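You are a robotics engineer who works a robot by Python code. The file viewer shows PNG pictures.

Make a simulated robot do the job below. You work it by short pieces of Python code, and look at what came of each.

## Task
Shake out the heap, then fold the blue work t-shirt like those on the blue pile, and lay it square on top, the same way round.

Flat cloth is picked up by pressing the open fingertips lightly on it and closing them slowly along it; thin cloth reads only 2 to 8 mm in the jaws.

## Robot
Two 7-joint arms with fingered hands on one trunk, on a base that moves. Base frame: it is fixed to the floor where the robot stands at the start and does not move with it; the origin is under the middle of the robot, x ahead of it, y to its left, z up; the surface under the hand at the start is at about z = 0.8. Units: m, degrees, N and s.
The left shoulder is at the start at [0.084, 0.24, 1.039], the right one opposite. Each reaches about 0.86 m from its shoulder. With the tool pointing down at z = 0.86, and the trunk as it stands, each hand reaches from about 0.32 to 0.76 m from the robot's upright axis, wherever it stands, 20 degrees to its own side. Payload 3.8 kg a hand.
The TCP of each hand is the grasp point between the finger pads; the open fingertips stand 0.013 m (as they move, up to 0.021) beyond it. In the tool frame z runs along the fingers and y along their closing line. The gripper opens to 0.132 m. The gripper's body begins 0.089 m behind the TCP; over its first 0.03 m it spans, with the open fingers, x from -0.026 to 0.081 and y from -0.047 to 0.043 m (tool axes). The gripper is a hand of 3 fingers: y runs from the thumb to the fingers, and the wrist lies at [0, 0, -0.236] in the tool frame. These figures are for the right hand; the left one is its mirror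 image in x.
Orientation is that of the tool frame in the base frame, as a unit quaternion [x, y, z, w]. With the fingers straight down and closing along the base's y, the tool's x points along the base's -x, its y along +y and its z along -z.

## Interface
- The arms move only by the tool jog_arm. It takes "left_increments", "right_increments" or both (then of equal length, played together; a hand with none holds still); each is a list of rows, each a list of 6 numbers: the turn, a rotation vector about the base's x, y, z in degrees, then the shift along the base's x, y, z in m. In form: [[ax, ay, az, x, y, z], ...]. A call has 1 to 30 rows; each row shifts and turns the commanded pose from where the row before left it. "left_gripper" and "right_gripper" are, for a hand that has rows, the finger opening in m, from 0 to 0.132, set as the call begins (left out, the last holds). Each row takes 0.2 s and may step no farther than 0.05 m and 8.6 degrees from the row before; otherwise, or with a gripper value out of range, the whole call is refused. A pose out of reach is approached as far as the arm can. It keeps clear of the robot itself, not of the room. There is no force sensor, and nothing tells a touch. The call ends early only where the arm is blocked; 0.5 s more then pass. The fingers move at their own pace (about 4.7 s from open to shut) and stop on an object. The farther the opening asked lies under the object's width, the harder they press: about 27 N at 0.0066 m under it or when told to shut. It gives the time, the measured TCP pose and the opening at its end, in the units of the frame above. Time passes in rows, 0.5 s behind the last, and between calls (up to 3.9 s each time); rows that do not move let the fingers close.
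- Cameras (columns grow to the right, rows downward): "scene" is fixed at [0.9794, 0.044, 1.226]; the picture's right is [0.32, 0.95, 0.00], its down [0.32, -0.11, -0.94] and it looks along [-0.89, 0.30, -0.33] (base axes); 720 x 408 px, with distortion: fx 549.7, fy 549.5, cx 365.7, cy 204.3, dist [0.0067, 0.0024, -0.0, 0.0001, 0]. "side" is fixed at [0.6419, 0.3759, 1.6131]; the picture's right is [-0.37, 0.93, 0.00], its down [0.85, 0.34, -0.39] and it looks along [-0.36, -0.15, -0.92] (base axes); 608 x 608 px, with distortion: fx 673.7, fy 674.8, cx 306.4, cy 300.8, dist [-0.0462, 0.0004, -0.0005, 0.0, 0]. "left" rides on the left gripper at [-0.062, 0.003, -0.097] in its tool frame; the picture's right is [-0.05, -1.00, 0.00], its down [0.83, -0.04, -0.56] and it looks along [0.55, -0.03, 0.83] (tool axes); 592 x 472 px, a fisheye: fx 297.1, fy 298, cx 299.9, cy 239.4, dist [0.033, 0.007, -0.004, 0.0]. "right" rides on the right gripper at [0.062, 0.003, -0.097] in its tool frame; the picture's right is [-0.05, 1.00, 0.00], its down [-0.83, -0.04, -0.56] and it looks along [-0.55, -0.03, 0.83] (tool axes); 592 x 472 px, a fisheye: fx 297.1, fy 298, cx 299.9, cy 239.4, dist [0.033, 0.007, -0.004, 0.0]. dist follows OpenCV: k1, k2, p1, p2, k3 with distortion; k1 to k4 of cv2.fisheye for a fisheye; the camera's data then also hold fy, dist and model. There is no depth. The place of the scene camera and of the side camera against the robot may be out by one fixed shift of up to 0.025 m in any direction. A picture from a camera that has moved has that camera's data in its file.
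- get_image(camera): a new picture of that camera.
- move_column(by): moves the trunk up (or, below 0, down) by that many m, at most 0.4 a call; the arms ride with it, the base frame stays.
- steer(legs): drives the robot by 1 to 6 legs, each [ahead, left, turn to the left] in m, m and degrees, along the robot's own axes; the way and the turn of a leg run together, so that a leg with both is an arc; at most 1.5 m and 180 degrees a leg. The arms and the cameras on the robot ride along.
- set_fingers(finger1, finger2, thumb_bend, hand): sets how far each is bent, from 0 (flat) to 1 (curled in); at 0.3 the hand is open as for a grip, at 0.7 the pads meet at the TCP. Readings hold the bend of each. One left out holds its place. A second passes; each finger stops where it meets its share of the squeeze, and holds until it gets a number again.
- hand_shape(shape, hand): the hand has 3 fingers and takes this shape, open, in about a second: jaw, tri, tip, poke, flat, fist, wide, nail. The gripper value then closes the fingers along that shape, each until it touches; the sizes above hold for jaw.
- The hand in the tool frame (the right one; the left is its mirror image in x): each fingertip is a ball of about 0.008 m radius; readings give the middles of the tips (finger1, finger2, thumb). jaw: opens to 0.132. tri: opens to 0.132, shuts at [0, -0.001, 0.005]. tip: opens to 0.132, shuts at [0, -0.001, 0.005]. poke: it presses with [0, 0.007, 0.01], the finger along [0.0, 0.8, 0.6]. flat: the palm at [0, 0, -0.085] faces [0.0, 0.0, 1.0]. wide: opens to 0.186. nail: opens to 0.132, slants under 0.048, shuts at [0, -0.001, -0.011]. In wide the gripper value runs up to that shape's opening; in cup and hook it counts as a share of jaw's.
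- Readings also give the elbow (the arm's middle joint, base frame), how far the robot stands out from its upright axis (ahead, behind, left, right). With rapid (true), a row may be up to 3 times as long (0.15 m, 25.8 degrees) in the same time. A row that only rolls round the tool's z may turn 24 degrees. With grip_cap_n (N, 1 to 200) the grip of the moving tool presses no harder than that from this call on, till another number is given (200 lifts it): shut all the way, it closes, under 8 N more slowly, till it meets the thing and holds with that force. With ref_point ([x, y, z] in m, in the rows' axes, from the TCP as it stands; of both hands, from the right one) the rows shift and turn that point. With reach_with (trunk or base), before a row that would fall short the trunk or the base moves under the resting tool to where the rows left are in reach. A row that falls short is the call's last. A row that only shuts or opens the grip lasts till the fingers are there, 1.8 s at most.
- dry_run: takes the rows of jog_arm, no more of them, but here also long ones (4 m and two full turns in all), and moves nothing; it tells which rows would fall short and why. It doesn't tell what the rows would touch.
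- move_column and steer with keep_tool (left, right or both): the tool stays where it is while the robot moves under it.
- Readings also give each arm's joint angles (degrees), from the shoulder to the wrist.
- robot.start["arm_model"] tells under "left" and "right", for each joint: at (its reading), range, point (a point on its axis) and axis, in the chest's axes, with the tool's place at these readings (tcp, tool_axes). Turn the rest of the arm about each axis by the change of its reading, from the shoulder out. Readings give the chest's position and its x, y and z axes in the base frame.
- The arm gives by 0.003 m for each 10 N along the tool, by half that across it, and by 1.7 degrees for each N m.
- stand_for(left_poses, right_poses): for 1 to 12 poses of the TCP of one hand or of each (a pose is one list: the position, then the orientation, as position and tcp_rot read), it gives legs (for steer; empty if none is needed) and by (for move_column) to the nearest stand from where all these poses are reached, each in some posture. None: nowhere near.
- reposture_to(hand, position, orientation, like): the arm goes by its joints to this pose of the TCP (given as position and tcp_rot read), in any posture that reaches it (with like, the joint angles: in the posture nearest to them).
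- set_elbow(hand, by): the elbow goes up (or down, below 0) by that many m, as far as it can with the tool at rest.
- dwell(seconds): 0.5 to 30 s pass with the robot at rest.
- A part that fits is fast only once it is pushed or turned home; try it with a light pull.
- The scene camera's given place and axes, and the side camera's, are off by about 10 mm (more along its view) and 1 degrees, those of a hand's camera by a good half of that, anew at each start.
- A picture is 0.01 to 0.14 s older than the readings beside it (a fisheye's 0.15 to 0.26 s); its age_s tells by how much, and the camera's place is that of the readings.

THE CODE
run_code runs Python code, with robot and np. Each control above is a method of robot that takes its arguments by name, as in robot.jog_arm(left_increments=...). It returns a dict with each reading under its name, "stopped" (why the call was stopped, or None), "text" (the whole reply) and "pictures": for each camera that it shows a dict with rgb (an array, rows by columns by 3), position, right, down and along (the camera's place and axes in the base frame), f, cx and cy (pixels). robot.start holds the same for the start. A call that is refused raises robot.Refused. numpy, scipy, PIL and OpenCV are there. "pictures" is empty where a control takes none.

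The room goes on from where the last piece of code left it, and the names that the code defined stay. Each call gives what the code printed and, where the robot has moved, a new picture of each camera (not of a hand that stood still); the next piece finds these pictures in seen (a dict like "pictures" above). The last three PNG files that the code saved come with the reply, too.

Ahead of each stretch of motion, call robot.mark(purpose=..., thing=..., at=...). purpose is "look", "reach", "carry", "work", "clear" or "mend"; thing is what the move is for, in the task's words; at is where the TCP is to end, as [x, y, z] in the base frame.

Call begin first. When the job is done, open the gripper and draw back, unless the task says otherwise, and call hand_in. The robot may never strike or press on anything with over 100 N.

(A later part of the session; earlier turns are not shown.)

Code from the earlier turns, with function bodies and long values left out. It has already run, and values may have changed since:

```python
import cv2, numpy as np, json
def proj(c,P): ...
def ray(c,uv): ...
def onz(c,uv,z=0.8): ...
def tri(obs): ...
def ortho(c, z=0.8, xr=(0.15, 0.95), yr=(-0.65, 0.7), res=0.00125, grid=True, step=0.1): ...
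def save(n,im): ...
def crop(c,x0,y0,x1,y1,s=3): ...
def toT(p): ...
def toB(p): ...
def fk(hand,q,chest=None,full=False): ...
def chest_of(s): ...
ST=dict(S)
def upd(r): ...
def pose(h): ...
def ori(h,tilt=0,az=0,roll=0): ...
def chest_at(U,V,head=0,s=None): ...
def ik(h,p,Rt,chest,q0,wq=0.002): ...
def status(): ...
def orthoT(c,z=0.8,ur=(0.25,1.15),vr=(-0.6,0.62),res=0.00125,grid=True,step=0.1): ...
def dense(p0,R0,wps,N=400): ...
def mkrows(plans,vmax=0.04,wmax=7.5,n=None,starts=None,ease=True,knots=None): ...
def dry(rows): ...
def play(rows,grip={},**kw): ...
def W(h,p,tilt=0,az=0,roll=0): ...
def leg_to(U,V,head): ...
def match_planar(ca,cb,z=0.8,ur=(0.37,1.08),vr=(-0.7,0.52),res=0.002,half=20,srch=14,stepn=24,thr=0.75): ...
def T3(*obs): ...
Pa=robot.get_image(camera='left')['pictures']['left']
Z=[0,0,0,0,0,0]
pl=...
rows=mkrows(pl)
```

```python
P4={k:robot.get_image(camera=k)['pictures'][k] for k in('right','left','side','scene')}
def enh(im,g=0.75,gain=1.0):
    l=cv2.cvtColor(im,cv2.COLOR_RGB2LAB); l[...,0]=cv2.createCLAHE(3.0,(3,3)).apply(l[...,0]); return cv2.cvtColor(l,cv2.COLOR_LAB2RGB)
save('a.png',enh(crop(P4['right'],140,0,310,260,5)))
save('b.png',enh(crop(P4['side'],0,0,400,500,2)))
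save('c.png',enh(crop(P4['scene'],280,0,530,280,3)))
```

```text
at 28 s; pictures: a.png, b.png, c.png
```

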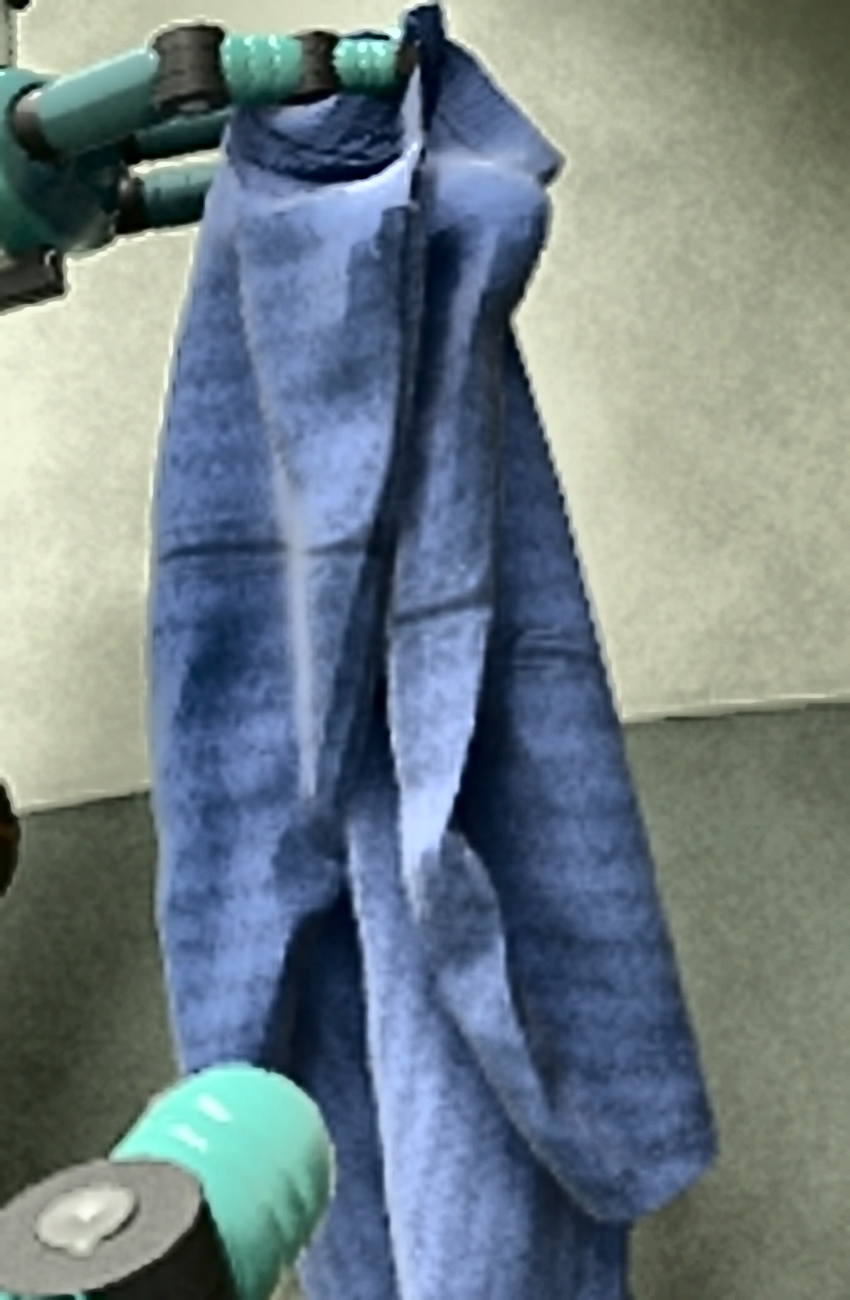

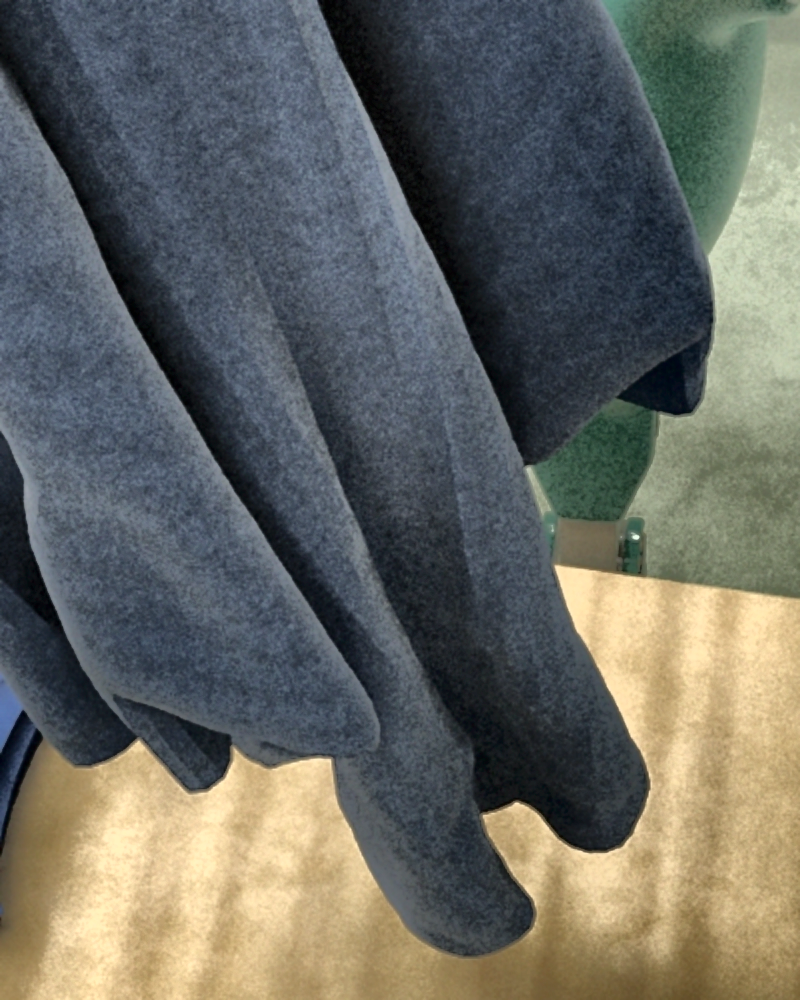

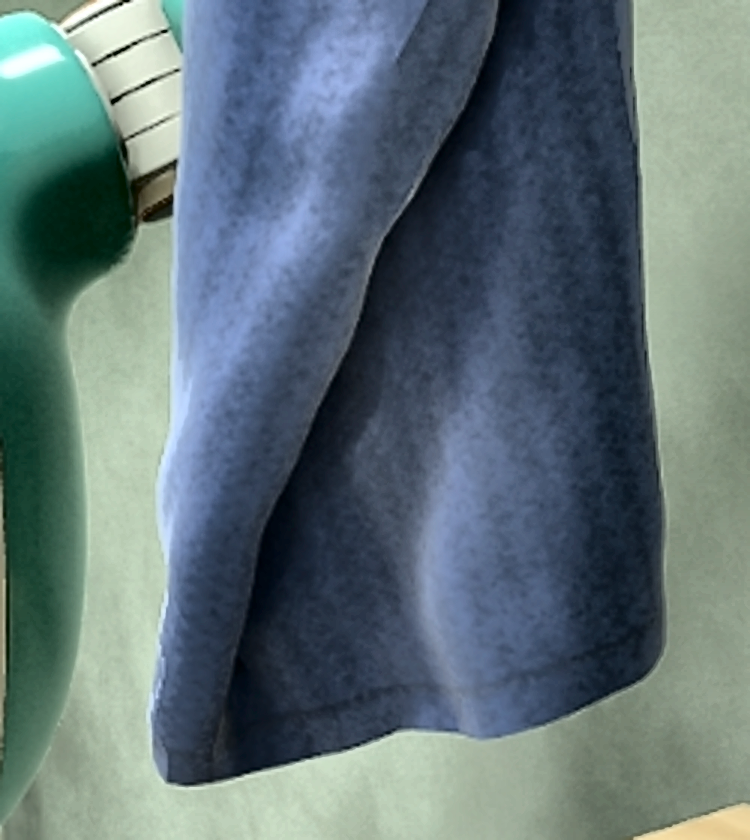

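```python
def onV(c,uv,V):
    d=toT(ray(c,uv)); o=toT(c['position']); return (o+d*((V-o[1])/d[:,1])[:,None]).squeeze()
def onU(c,uv,U):
    d=toT(ray(c,uv)); o=toT(c['position']); return (o+d*((U-o[0])/d[:,0])[:,None]).squeeze()
print(onV(P4['right'],[(228,122),(200,110),(250,130),(264,244),(222,10)],0.08))
T3((P4['right'],(244,377)),(P4['scene'],(338,260)))
T3((P4['right'],(283,230)),(P4['side'],(182,360)))
pl={'right':[W('right',(0.565,-0.08,1.44),106,80)]}
rows=mkrows(pl)
if dry(rows):
    robot.mark(purpose='reach',thing='shoulder of the blue work t-shirt',at=toB((0.59,0.08,1.44)).tolist())
    r=play(rows); status()
    P5={k:robot.get_image(camera=k)['pictures'][k] for k in('right','left','side','scene')}
    save('a.png',enh(crop(P5['right'],130,0,450,400,3)))
```

```text
[[0.5885 0.08   1.4426]
 [0.5512 0.08   1.4635]
 [0.6196 0.08   1.4279]
 [0.624  0.08   1.2485]
 [0.5912 0.08   1.6035]]
[0.5414 0.055  0.999 ] [0.0014 0.0014]
[0.6393 0.1219 1.2583] [0.0352 0.0352]
dry 7 rows: every row is in reach
left T [0.5806 0.1097 1.5989] z [ 0.91 -0.42  0.04] y [ 0.42  0.91 -0.  ] grip 0.0065 q [121.8, 60.6, -29.2, 101.1, -118.1, 80.6, -43.8] elb [0.397 0.406 1.368]
right T [ 0.5657 -0.0797  1.44  ] z [0.16 0.95 0.27] y [ 0.99 -0.17  0.  ] grip 0.0797 q [68.0, 46.3, 5.3, 108.0, 113.4, -51.0, 78.2] elb [ 0.434 -0.399  1.107]
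t 30.2 base T [0.138 0.016] 0.2 chest [0.13  0.014 1.175] [ 0.96  0.23 -0.17] [-0.47, 0.011] stopped None
at 30 s; pictures: scene, right, side, a.png
```

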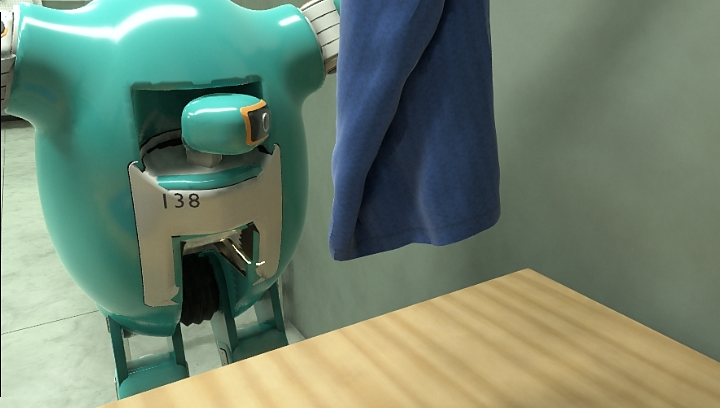

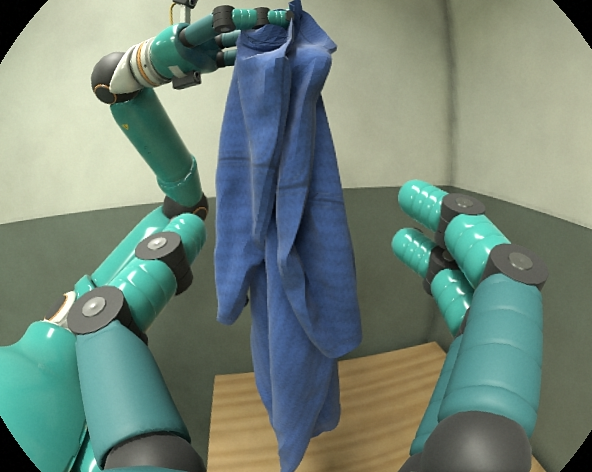

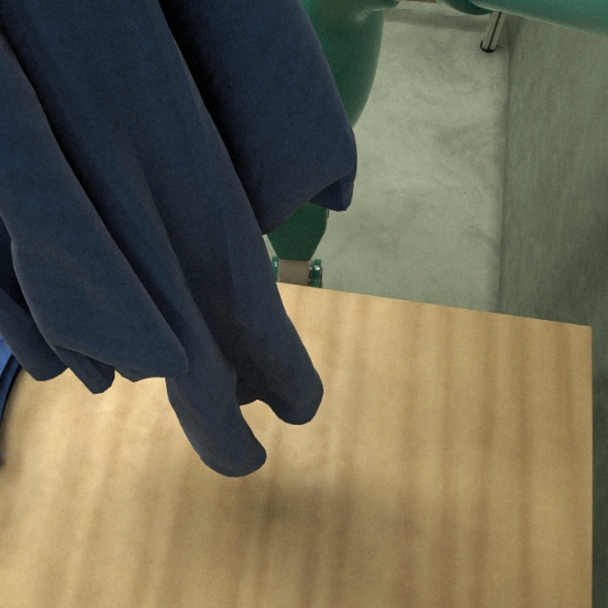

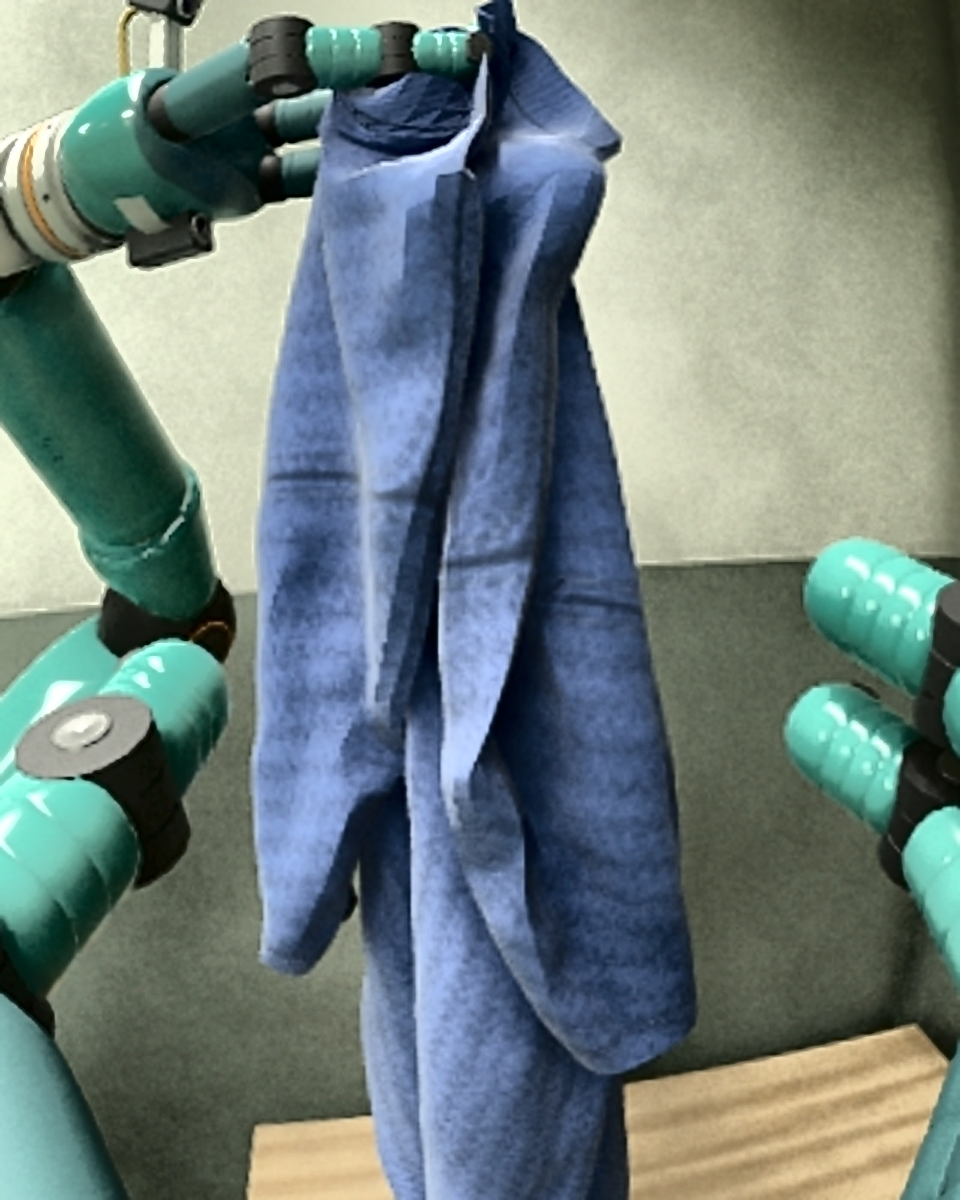

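```python
P5={k:robot.get_image(camera=k)['pictures'][k] for k in('right','side','scene','left')}
save('a.png',enh(crop(P5['right'],200,0,380,220,6)))
def epi(ca,uv,cb,im,col,ts=np.arange(0.15,0.75,0.02)):
    d=ray(ca,uv)[0]; Pp=ca['position']+ts[:,None]*d; q=proj(cb,Pp)
    for t,p,w in zip(ts,q,toT(Pp)):
        if p[0]>-500:
            cv2.circle(im,tuple(np.round(p*1.5).astype(int)),2,col,-1)
            if int(round(t*100))%4==3: cv2.putText(im,'%.2f'%w[1],tuple(np.round(p*1.5+[3,-3]).astype(int)),0,0.35,col,1)
im=enh(crop(P5['side'],0,0,608,608,1.5))
for uv,col in [((228,324),(255,0,0)),((337,358),(0,255,0)),((361,338),(255,255,0)),((282,272),(255,0,255)),((258,262),(0,255,255))]: epi(P5['right'],uv,P5['side'],im,col)
save('b.png',im); save('c.png',P5['right']['rgb'])
for a,b in [((218,124),(277,190)),((238,120),(308,184)),((173,111),(219,159)),((260,133),(343,203)),((264,244),(337,358)),((223,41),(286,58)),((252,32),(337,47))]:
    T3((P4['right'],a),(P5['right'],b))
```

```text
[0.5658 0.0407 1.4413] [0.0006 0.0006]
[0.5904 0.037  1.4442] [0.0002 0.0002]
[0.5167 0.0996 1.4676] [0.0004 0.0004]
[0.6236 0.0525 1.4238] [0.0007 0.0007]
[0.6144 0.0469 1.2636] [0.0017 0.0017]
[0.5786 0.0372 1.544 ] [0.0017 0.0017]
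[0.6361 0.0926 1.5728] [0.002 0.002]
at 30 s; pictures: a.png, b.png, c.png
```

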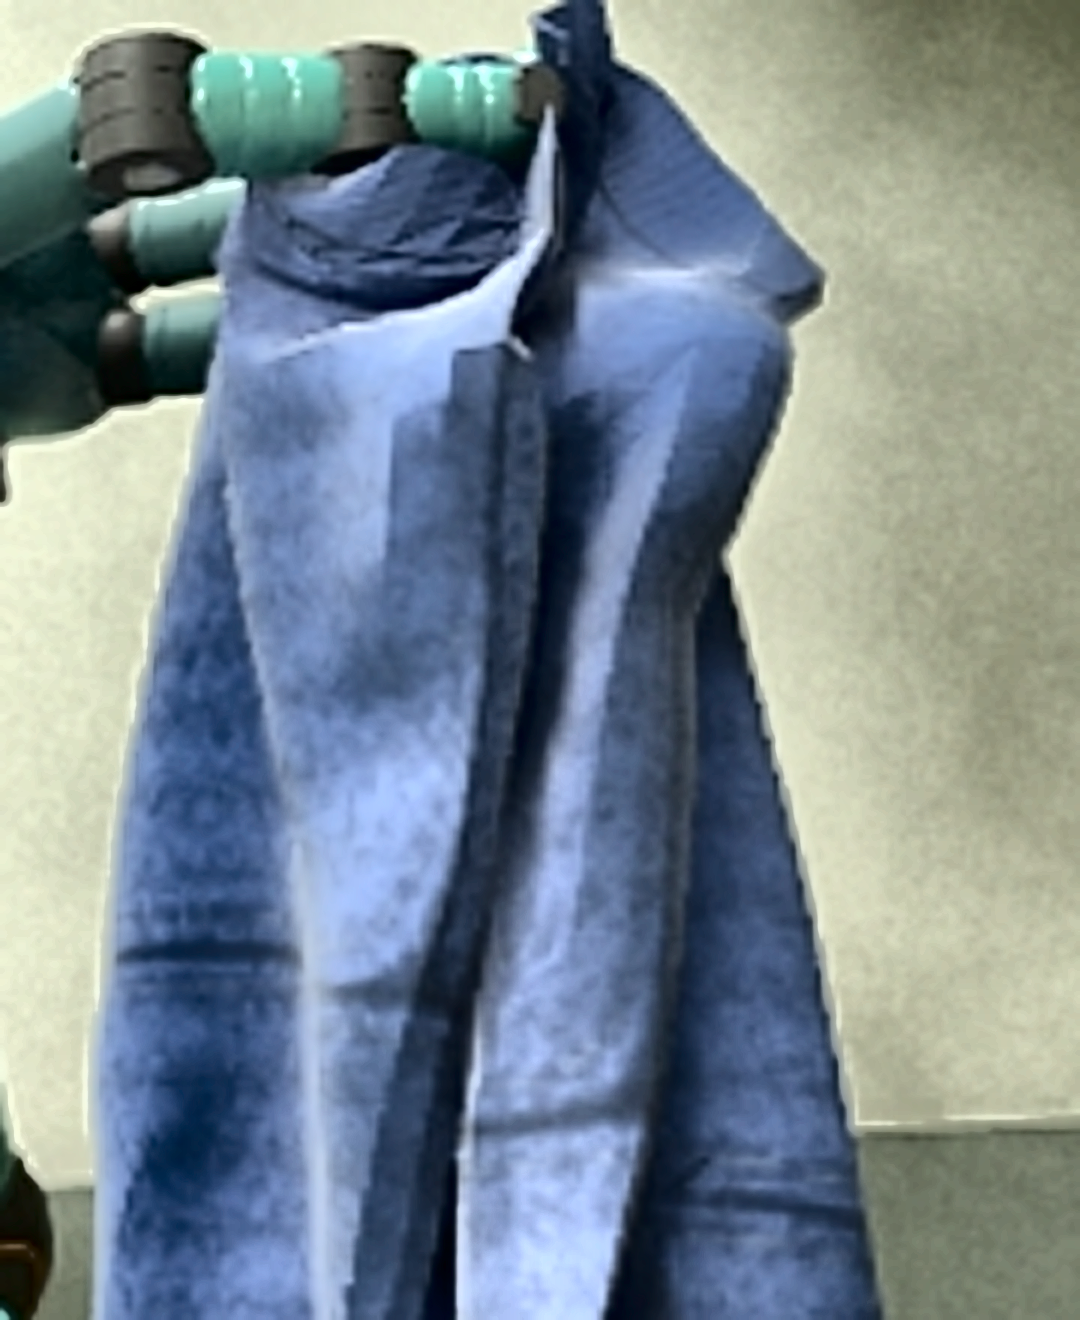

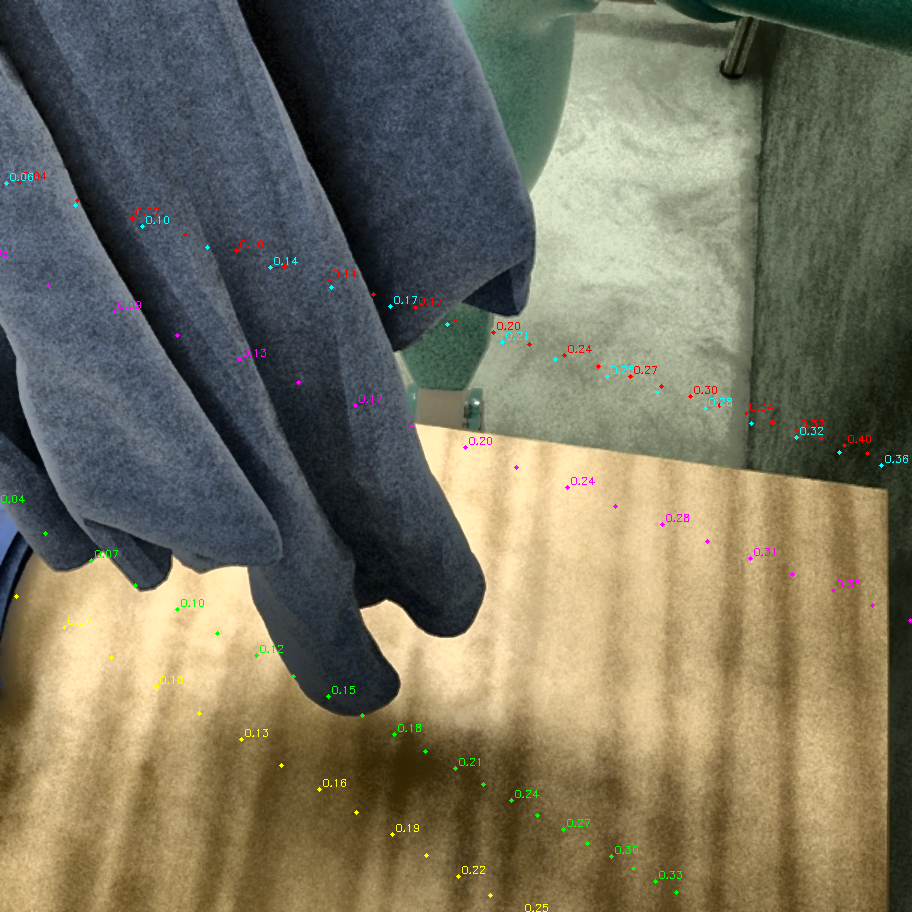

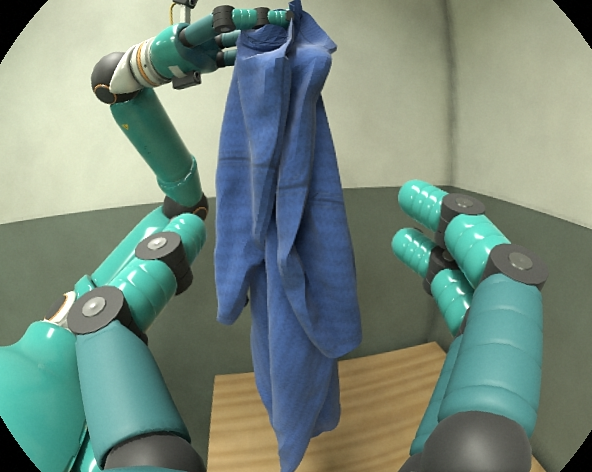

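```python
for n,a,b in [('ridge',(199,110),(251,164)),('gap',(216,110),(279,167)),('seam in dark',(212,109.5),(270,167)),('ridge low',(202,160),(255,238)),('cuff R',(223,180),(282,273))]:
    print(n,end=' ');T3((P4['right'],a),(P5['right'],b))
print(toT(P4['right']['position']),toT(P5['right']['position']))
for V in(0.03,0.045,0.06,0.08): print(V,onV(P5['right'],[(251,164),(270,167),(279,167),(308,184)],V)[:,[0,2]].round(3).tolist())
save('a.png',enh(crop(P4['right'],165,70,275,190,8)))
save('b.png',enh(crop(P5['right'],205,110,355,290,6)))
```

```text
ridge [0.5471 0.0608 1.4622] [0.0007 0.0007]
gap [0.5692 0.0571 1.4589] [0.0017 0.0017]
seam in dark [0.5615 0.0462 1.4598] [0.0013 0.0013]
ridge low [0.5447 0.0674 1.3962] [0.0009 0.0009]
cuff R [0.5654 0.0466 1.3684] [0.0006 0.0006]
[ 0.482  -0.3351  1.4445] [ 0.5497 -0.1894  1.4737]
0.03 [[0.548, 1.463], [0.561, 1.46], [0.568, 1.459], [0.589, 1.445]]
0.045 [[0.548, 1.462], [0.562, 1.459], [0.569, 1.458], [0.592, 1.443]]
0.06 [[0.547, 1.462], [0.563, 1.458], [0.57, 1.457], [0.594, 1.441]]
0.08 [[0.547, 1.461], [0.564, 1.457], [0.572, 1.456], [0.598, 1.439]]
at 30 s; pictures: a.png, b.png
```

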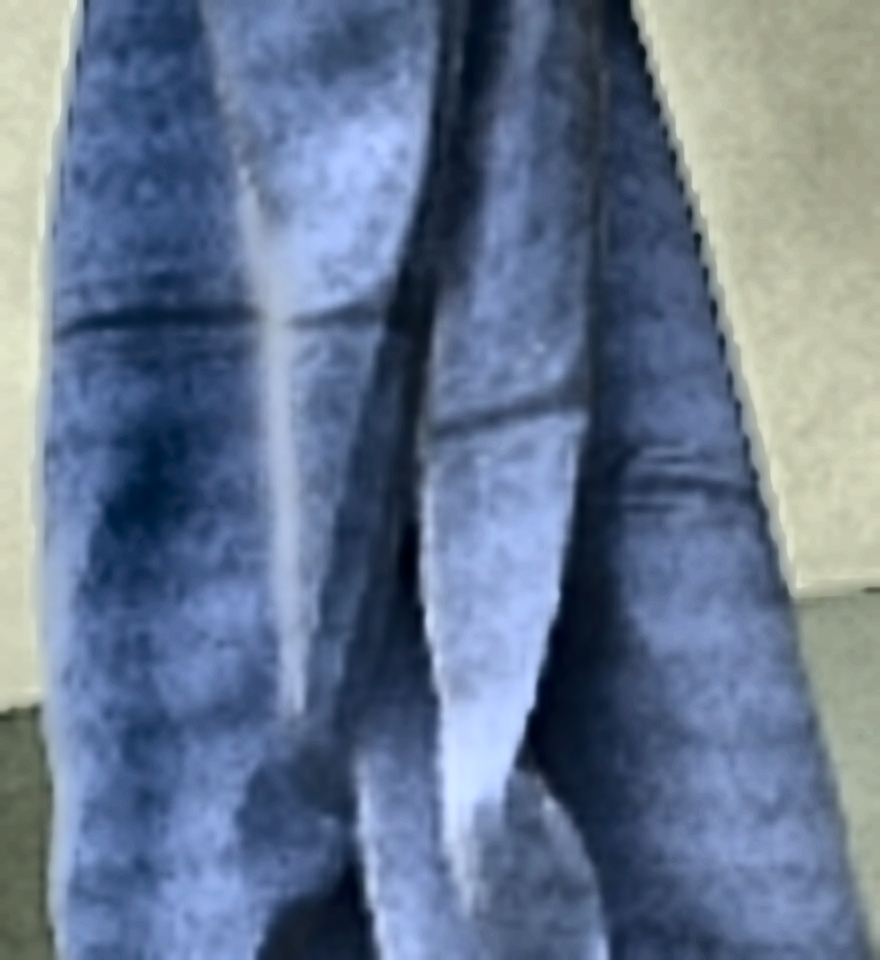

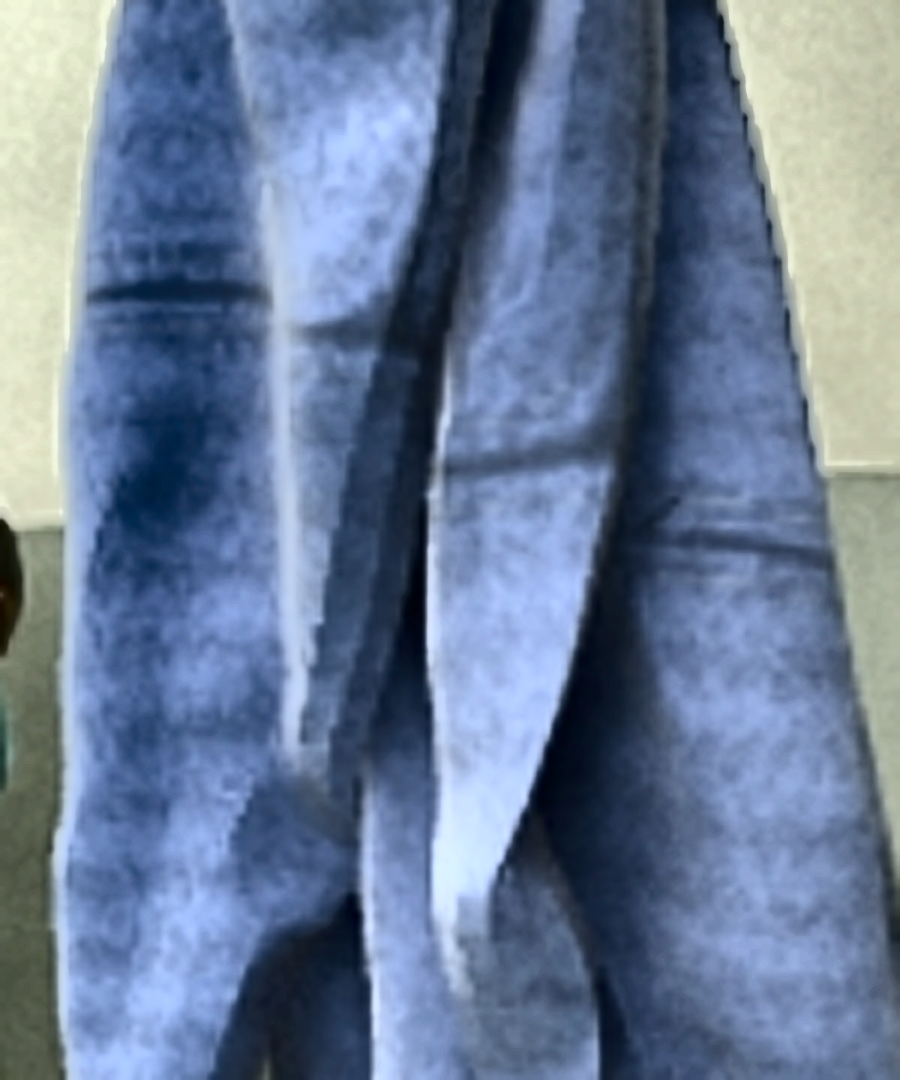

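```python
def tcp_for(h,tipT,tilt,az,roll,loc):
    return np.array(tipT)-toT(ori(h,tilt,az,roll).apply(loc))
p1=tcp_for('right',(0.553,0.018,1.458),92,72,0,[0,0.028,0.005]);print(p1)
pl={'right':[W('right',p1,92,72)]}
rows=mkrows(pl,vmax=0.02,n=7)
if dry(rows):
    r=play(rows,grip={'right':0.04}); status(); print(ST['right_fingertips'])
    P6={k:robot.get_image(camera=k)['pictures'][k] for k in('right','side','scene','left')}
    save('a.png',enh(crop(P6['right'],140,20,480,360,3)))
```

```text
[0.5248 0.0219 1.4578]
dry 7 rows: every row is in reach
left T [0.5808 0.1098 1.5987] z [ 0.91 -0.42  0.03] y [ 0.42  0.91 -0.  ] grip 0.0065 q [121.8, 60.6, -29.2, 101.1, -118.1, 80.6, -43.8] elb [0.397 0.406 1.368]
right T [0.5251 0.0217 1.4576] z [0.31 0.95 0.04] y [ 0.95 -0.31 -0.  ] grip 0.04 q [89.0, 55.0, -14.8, 115.5, 91.8, -48.5, 111.3] elb [ 0.445 -0.397  1.221]
t 32.1 base T [0.138 0.016] 0.2 chest [0.13  0.014 1.175] [ 0.96  0.23 -0.17] [-0.47, 0.011] stopped None
[[0.0117, 0.0266, 0.005], [-0.0116, 0.0271, 0.0058], [-0.0001, -0.0288, 0.0036]]
at 32 s; pictures: scene, right, side, a.png
```

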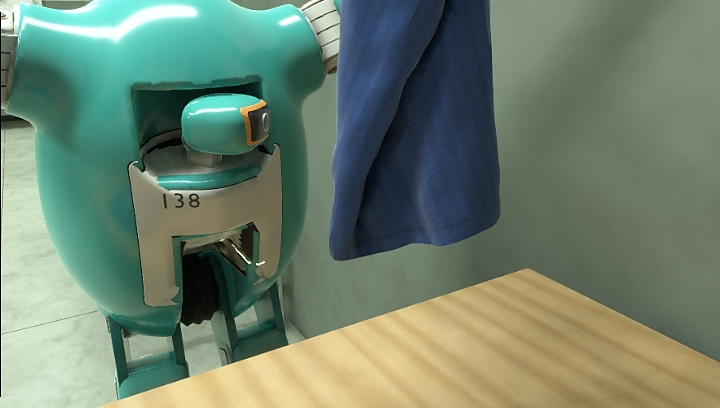

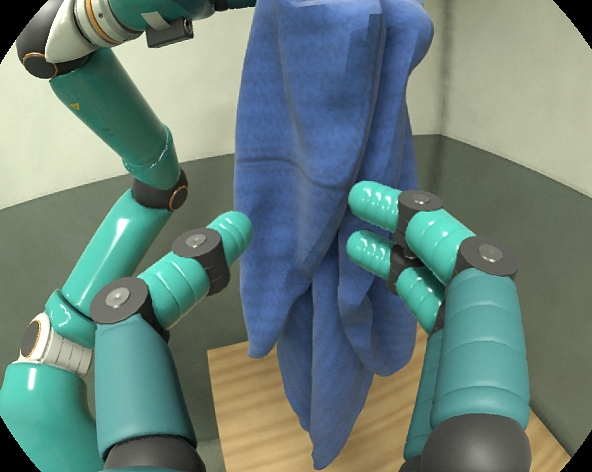

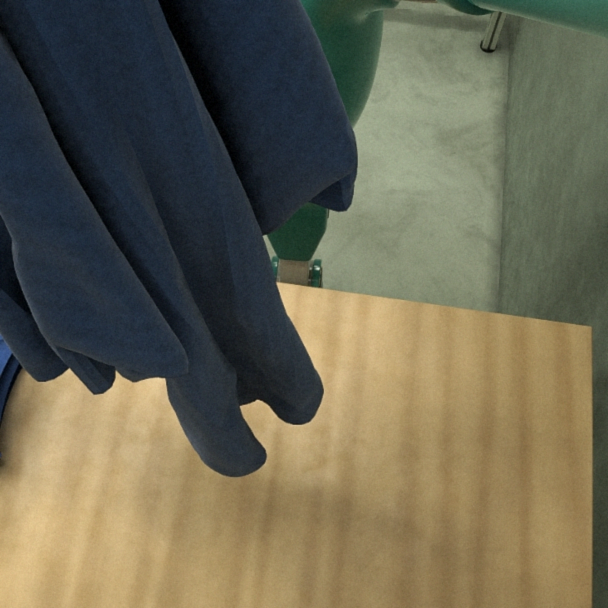

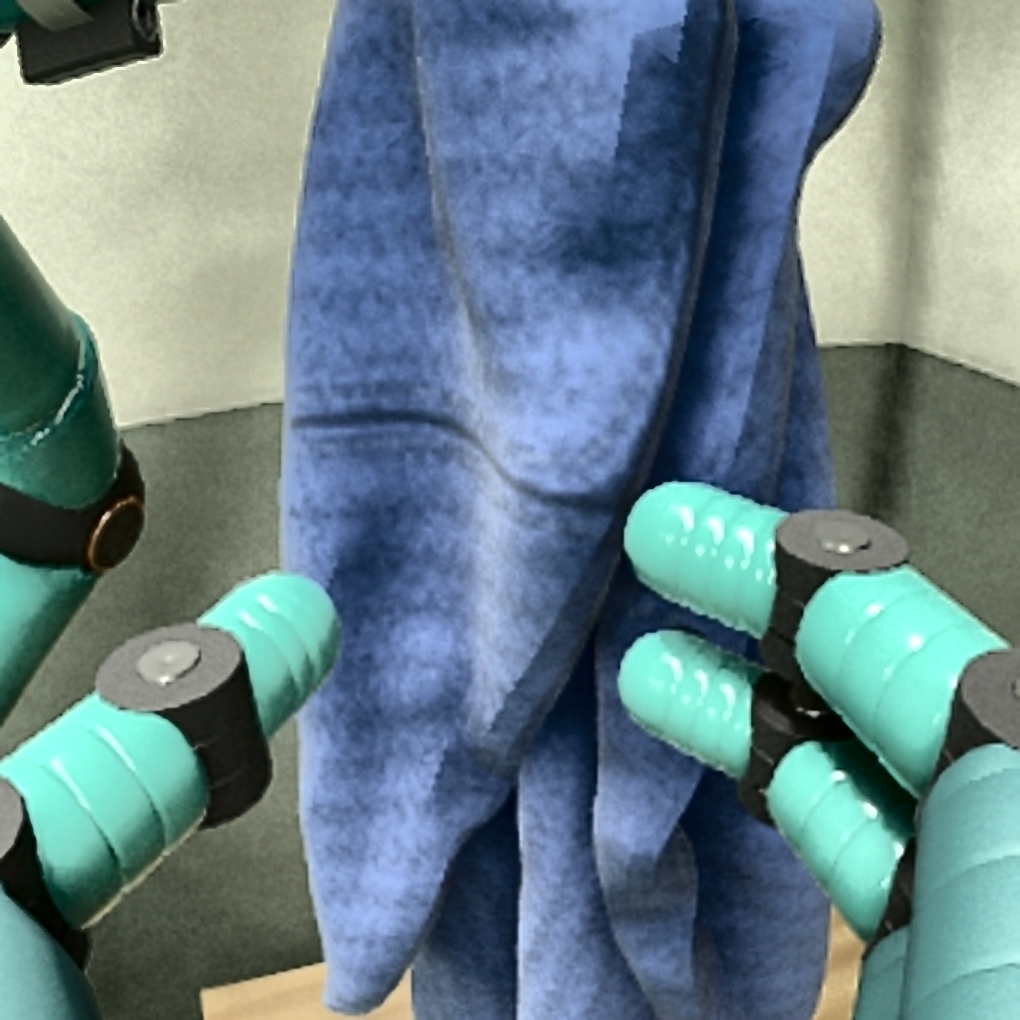

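```python
def tipsB(h):
    p,Rt=pose(h); return p+Rt.apply(np.array(ST[h+'_fingertips']))
print(proj(P6['right'],tipsB('right')),toT(tipsB('right')))
T3((P6['right'],(343,189)),(P5['right'],(268,167.5)),(P4['right'],(212,109.5)))
T3((P6['right'],(315,184)),(P5['right'],(254,165)))
T3((P6['right'],(238,162)),(P5['right'],(219,159)))
T3((P6['right'],(343,306)),(P5['right'],(281,262)))
T3((P6['right'],(258,358)),(P5['right'],(228,324)))
T3((P6['right'],(312,276)),(P5['right'],(264,243)))
```

```text
[[367.4513 199.6581]
 [364.5388 247.5282]
 [230.5187 233.4829]] [[0.5519 0.0178 1.4694]
 [0.5528 0.0194 1.4461]
 [0.4989 0.034  1.4578]]
[0.561  0.0554 1.4593] [0.0018 0.0014 0.0025]
[0.5492 0.0685 1.4595] [0.0009 0.0009]
[0.5141 0.1138 1.4659] [0.0015 0.0015]
[0.5652 0.0605 1.3717] [0.0018 0.0018]
[0.5008 0.1049 1.2834] [0.0017 0.0017]
[0.5519 0.0869 1.3828] [0.0016 0.0016]
at 32 s; pictures: none, as the robot has not moved
```

```python
loc=[0,0.027,0.005]
w=[]
for tip,az in [((0.560,0.039,1.458),82),((0.575,0.054,1.458),94),((0.569,0.083,1.458),105)]:
    w.append(W('right',tcp_for('right',tip,91,az,0,loc),91,az))
rows=mkrows({'right':w},vmax=0.012,wmax=6)
if dry(rows):
    r=play(rows); status()
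    P7={k:robot.get_image(camera=k)['pictures'][k] for k in('right',)}
    save('a.png',enh(crop(P7['right'],140,20,480,360,3)))
```

```text
dry 8 rows: every row is in reach
left T [0.5806 0.1099 1.5988] z [ 0.91 -0.42  0.03] y [ 0.42  0.91 -0.  ] grip 0.0065 q [121.8, 60.6, -29.2, 101.1, -118.1, 80.6, -43.8] elb [0.397 0.406 1.368]
right T [0.5438 0.0717 1.4586] z [-0.26  0.97  0.02] y [0.97 0.26 0.  ] grip 0.0402 q [93.8, 31.0, -10.5, 81.0, 123.3, -69.5, 65.9] elb [ 0.494 -0.274  1.203]
t 34.0 base T [0.138 0.016] 0.2 chest [0.13  0.014 1.175] [ 0.96  0.23 -0.17] [-0.47, 0.011] stopped None
at 34 s; pictures: scene, right, side, a.png
```

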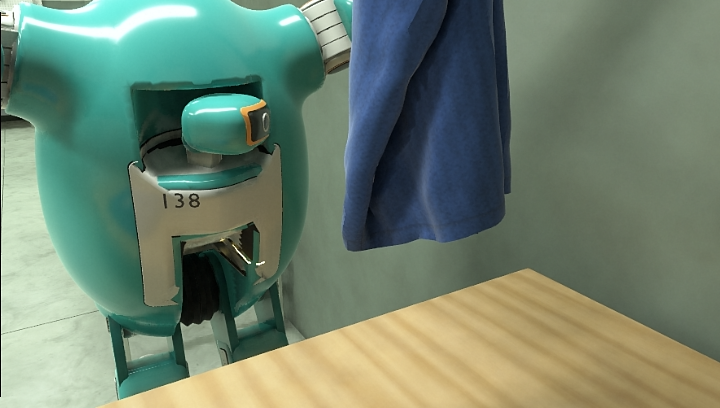

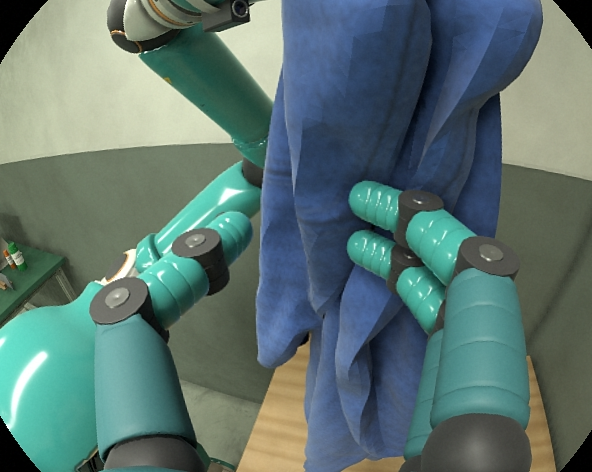

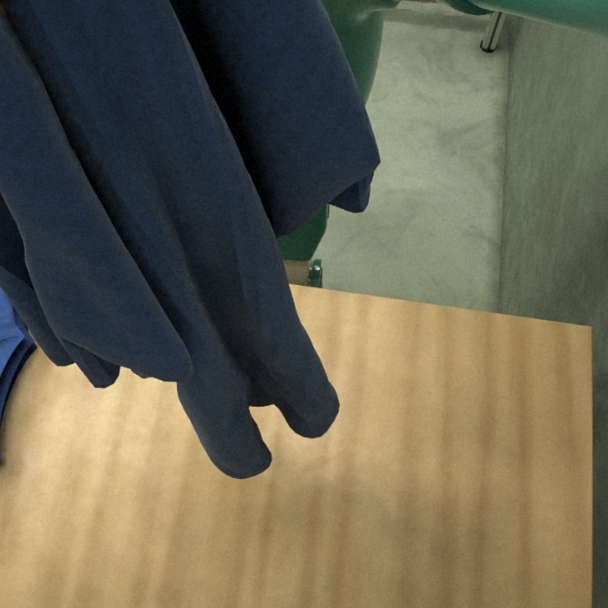

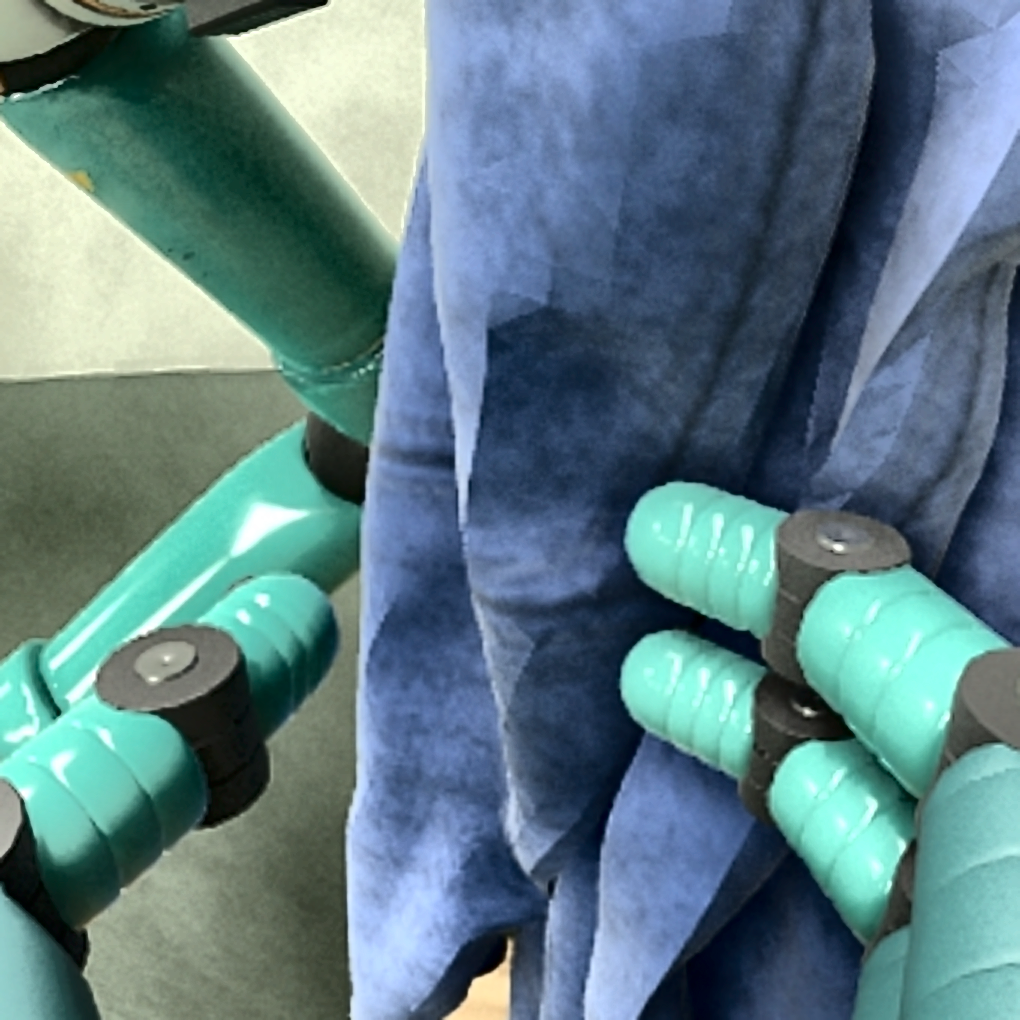

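```python
def onzT(c,uv,z): return toT(onz(c,uv,z))
print(toT(tipsB('right')))
for z in(1.458,1.462,1.466): print(z,onzT(P7['right'],[(299,219),(320,221),(340,216)],z).round(3).tolist())
print(onzT(P7['right'],[(267,171),(291,173)],1.468))
T3((P7['right'],(262,367)),(seen['side'],(362,211)))
```

```text
[[0.5695 0.0829 1.4704]
 [0.5696 0.0839 1.4464]
 [0.515  0.0677 1.4585]]
1.458 [[0.539, 0.085, 1.458], [0.549, 0.085, 1.458], [0.556, 0.091, 1.458]]
1.462 [[0.541, 0.078, 1.462], [0.55, 0.078, 1.462], [0.557, 0.083, 1.462]]
1.466 [[0.544, 0.071, 1.466], [0.552, 0.071, 1.466], [0.558, 0.076, 1.466]]
[[0.5141 0.115  1.468 ]
 [0.5278 0.1133 1.468 ]]
[0.4145 0.2208 1.1054] [0.008 0.008]
at 34 s; pictures: none, as the robot has not moved
```

```python
w=[]
for tip,az in [((0.570,0.085,1.459),85),((0.574,0.092,1.460),66)]:
    w.append(W('right',tcp_for('right',tip,91,az,0,loc),91,az))
rows=mkrows({'right':w},vmax=0.012,wmax=7)
if dry(rows):
    r=play(rows); status()
    c=robot.get_image(camera='right')['pictures']['right']; save('a.png',enh(crop(c,140,20,480,360,3)))
    r=upd(robot.jog_arm(right_increments=[Z,Z],right_gripper=0.0)); status(); print(ST['right_fingertips'])
    c=robot.get_image(camera='right')['pictures']['right']; save('b.png',enh(crop(c,140,20,480,360,3)))
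```

```text
dry 8 rows: every row is in reach
left T [0.5807 0.1101 1.5988] z [ 0.91 -0.42  0.04] y [ 0.42  0.91 -0.  ] grip 0.0065 q [121.8, 60.6, -29.2, 101.1, -118.1, 80.6, -43.8] elb [0.397 0.406 1.368]
right T [0.5476 0.0983 1.46  ] z [0.41 0.91 0.01] y [ 0.91 -0.41 -0.  ] grip 0.0402 q [100.3, 47.7, -27.9, 111.9, 72.3, -49.3, 126.4] elb [ 0.467 -0.342  1.26 ]
t 37.7 base T [0.138 0.016] 0.2 chest [0.13  0.014 1.175] [ 0.96  0.23 -0.17] [-0.47, 0.011] stopped None
left T [0.5806 0.1099 1.5989] z [ 0.91 -0.42  0.03] y [ 0.42  0.91 -0.  ] grip 0.0065 q [121.8, 60.6, -29.2, 101.1, -118.1, 80.6, -43.8] elb [0.397 0.406 1.368]
right T [0.5477 0.0982 1.4598] z [0.41 0.91 0.01] y [ 0.91 -0.41 -0.  ] grip 0.0224 q [100.3, 47.6, -27.8, 111.9, 72.5, -49.3, 126.2] elb [ 0.467 -0.342  1.26 ]
t 39.3 base T [0.138 0.016] 0.2 chest [0.13  0.014 1.175] [ 0.96  0.23 -0.17] [-0.47, 0.011] stopped None
[[0.012, 0.0181, 0.0059], [-0.0122, 0.0179, 0.0053], [0.0003, -0.0198, 0.0041]]
at 39 s; pictures: scene, right, side, a.png, b.png
```

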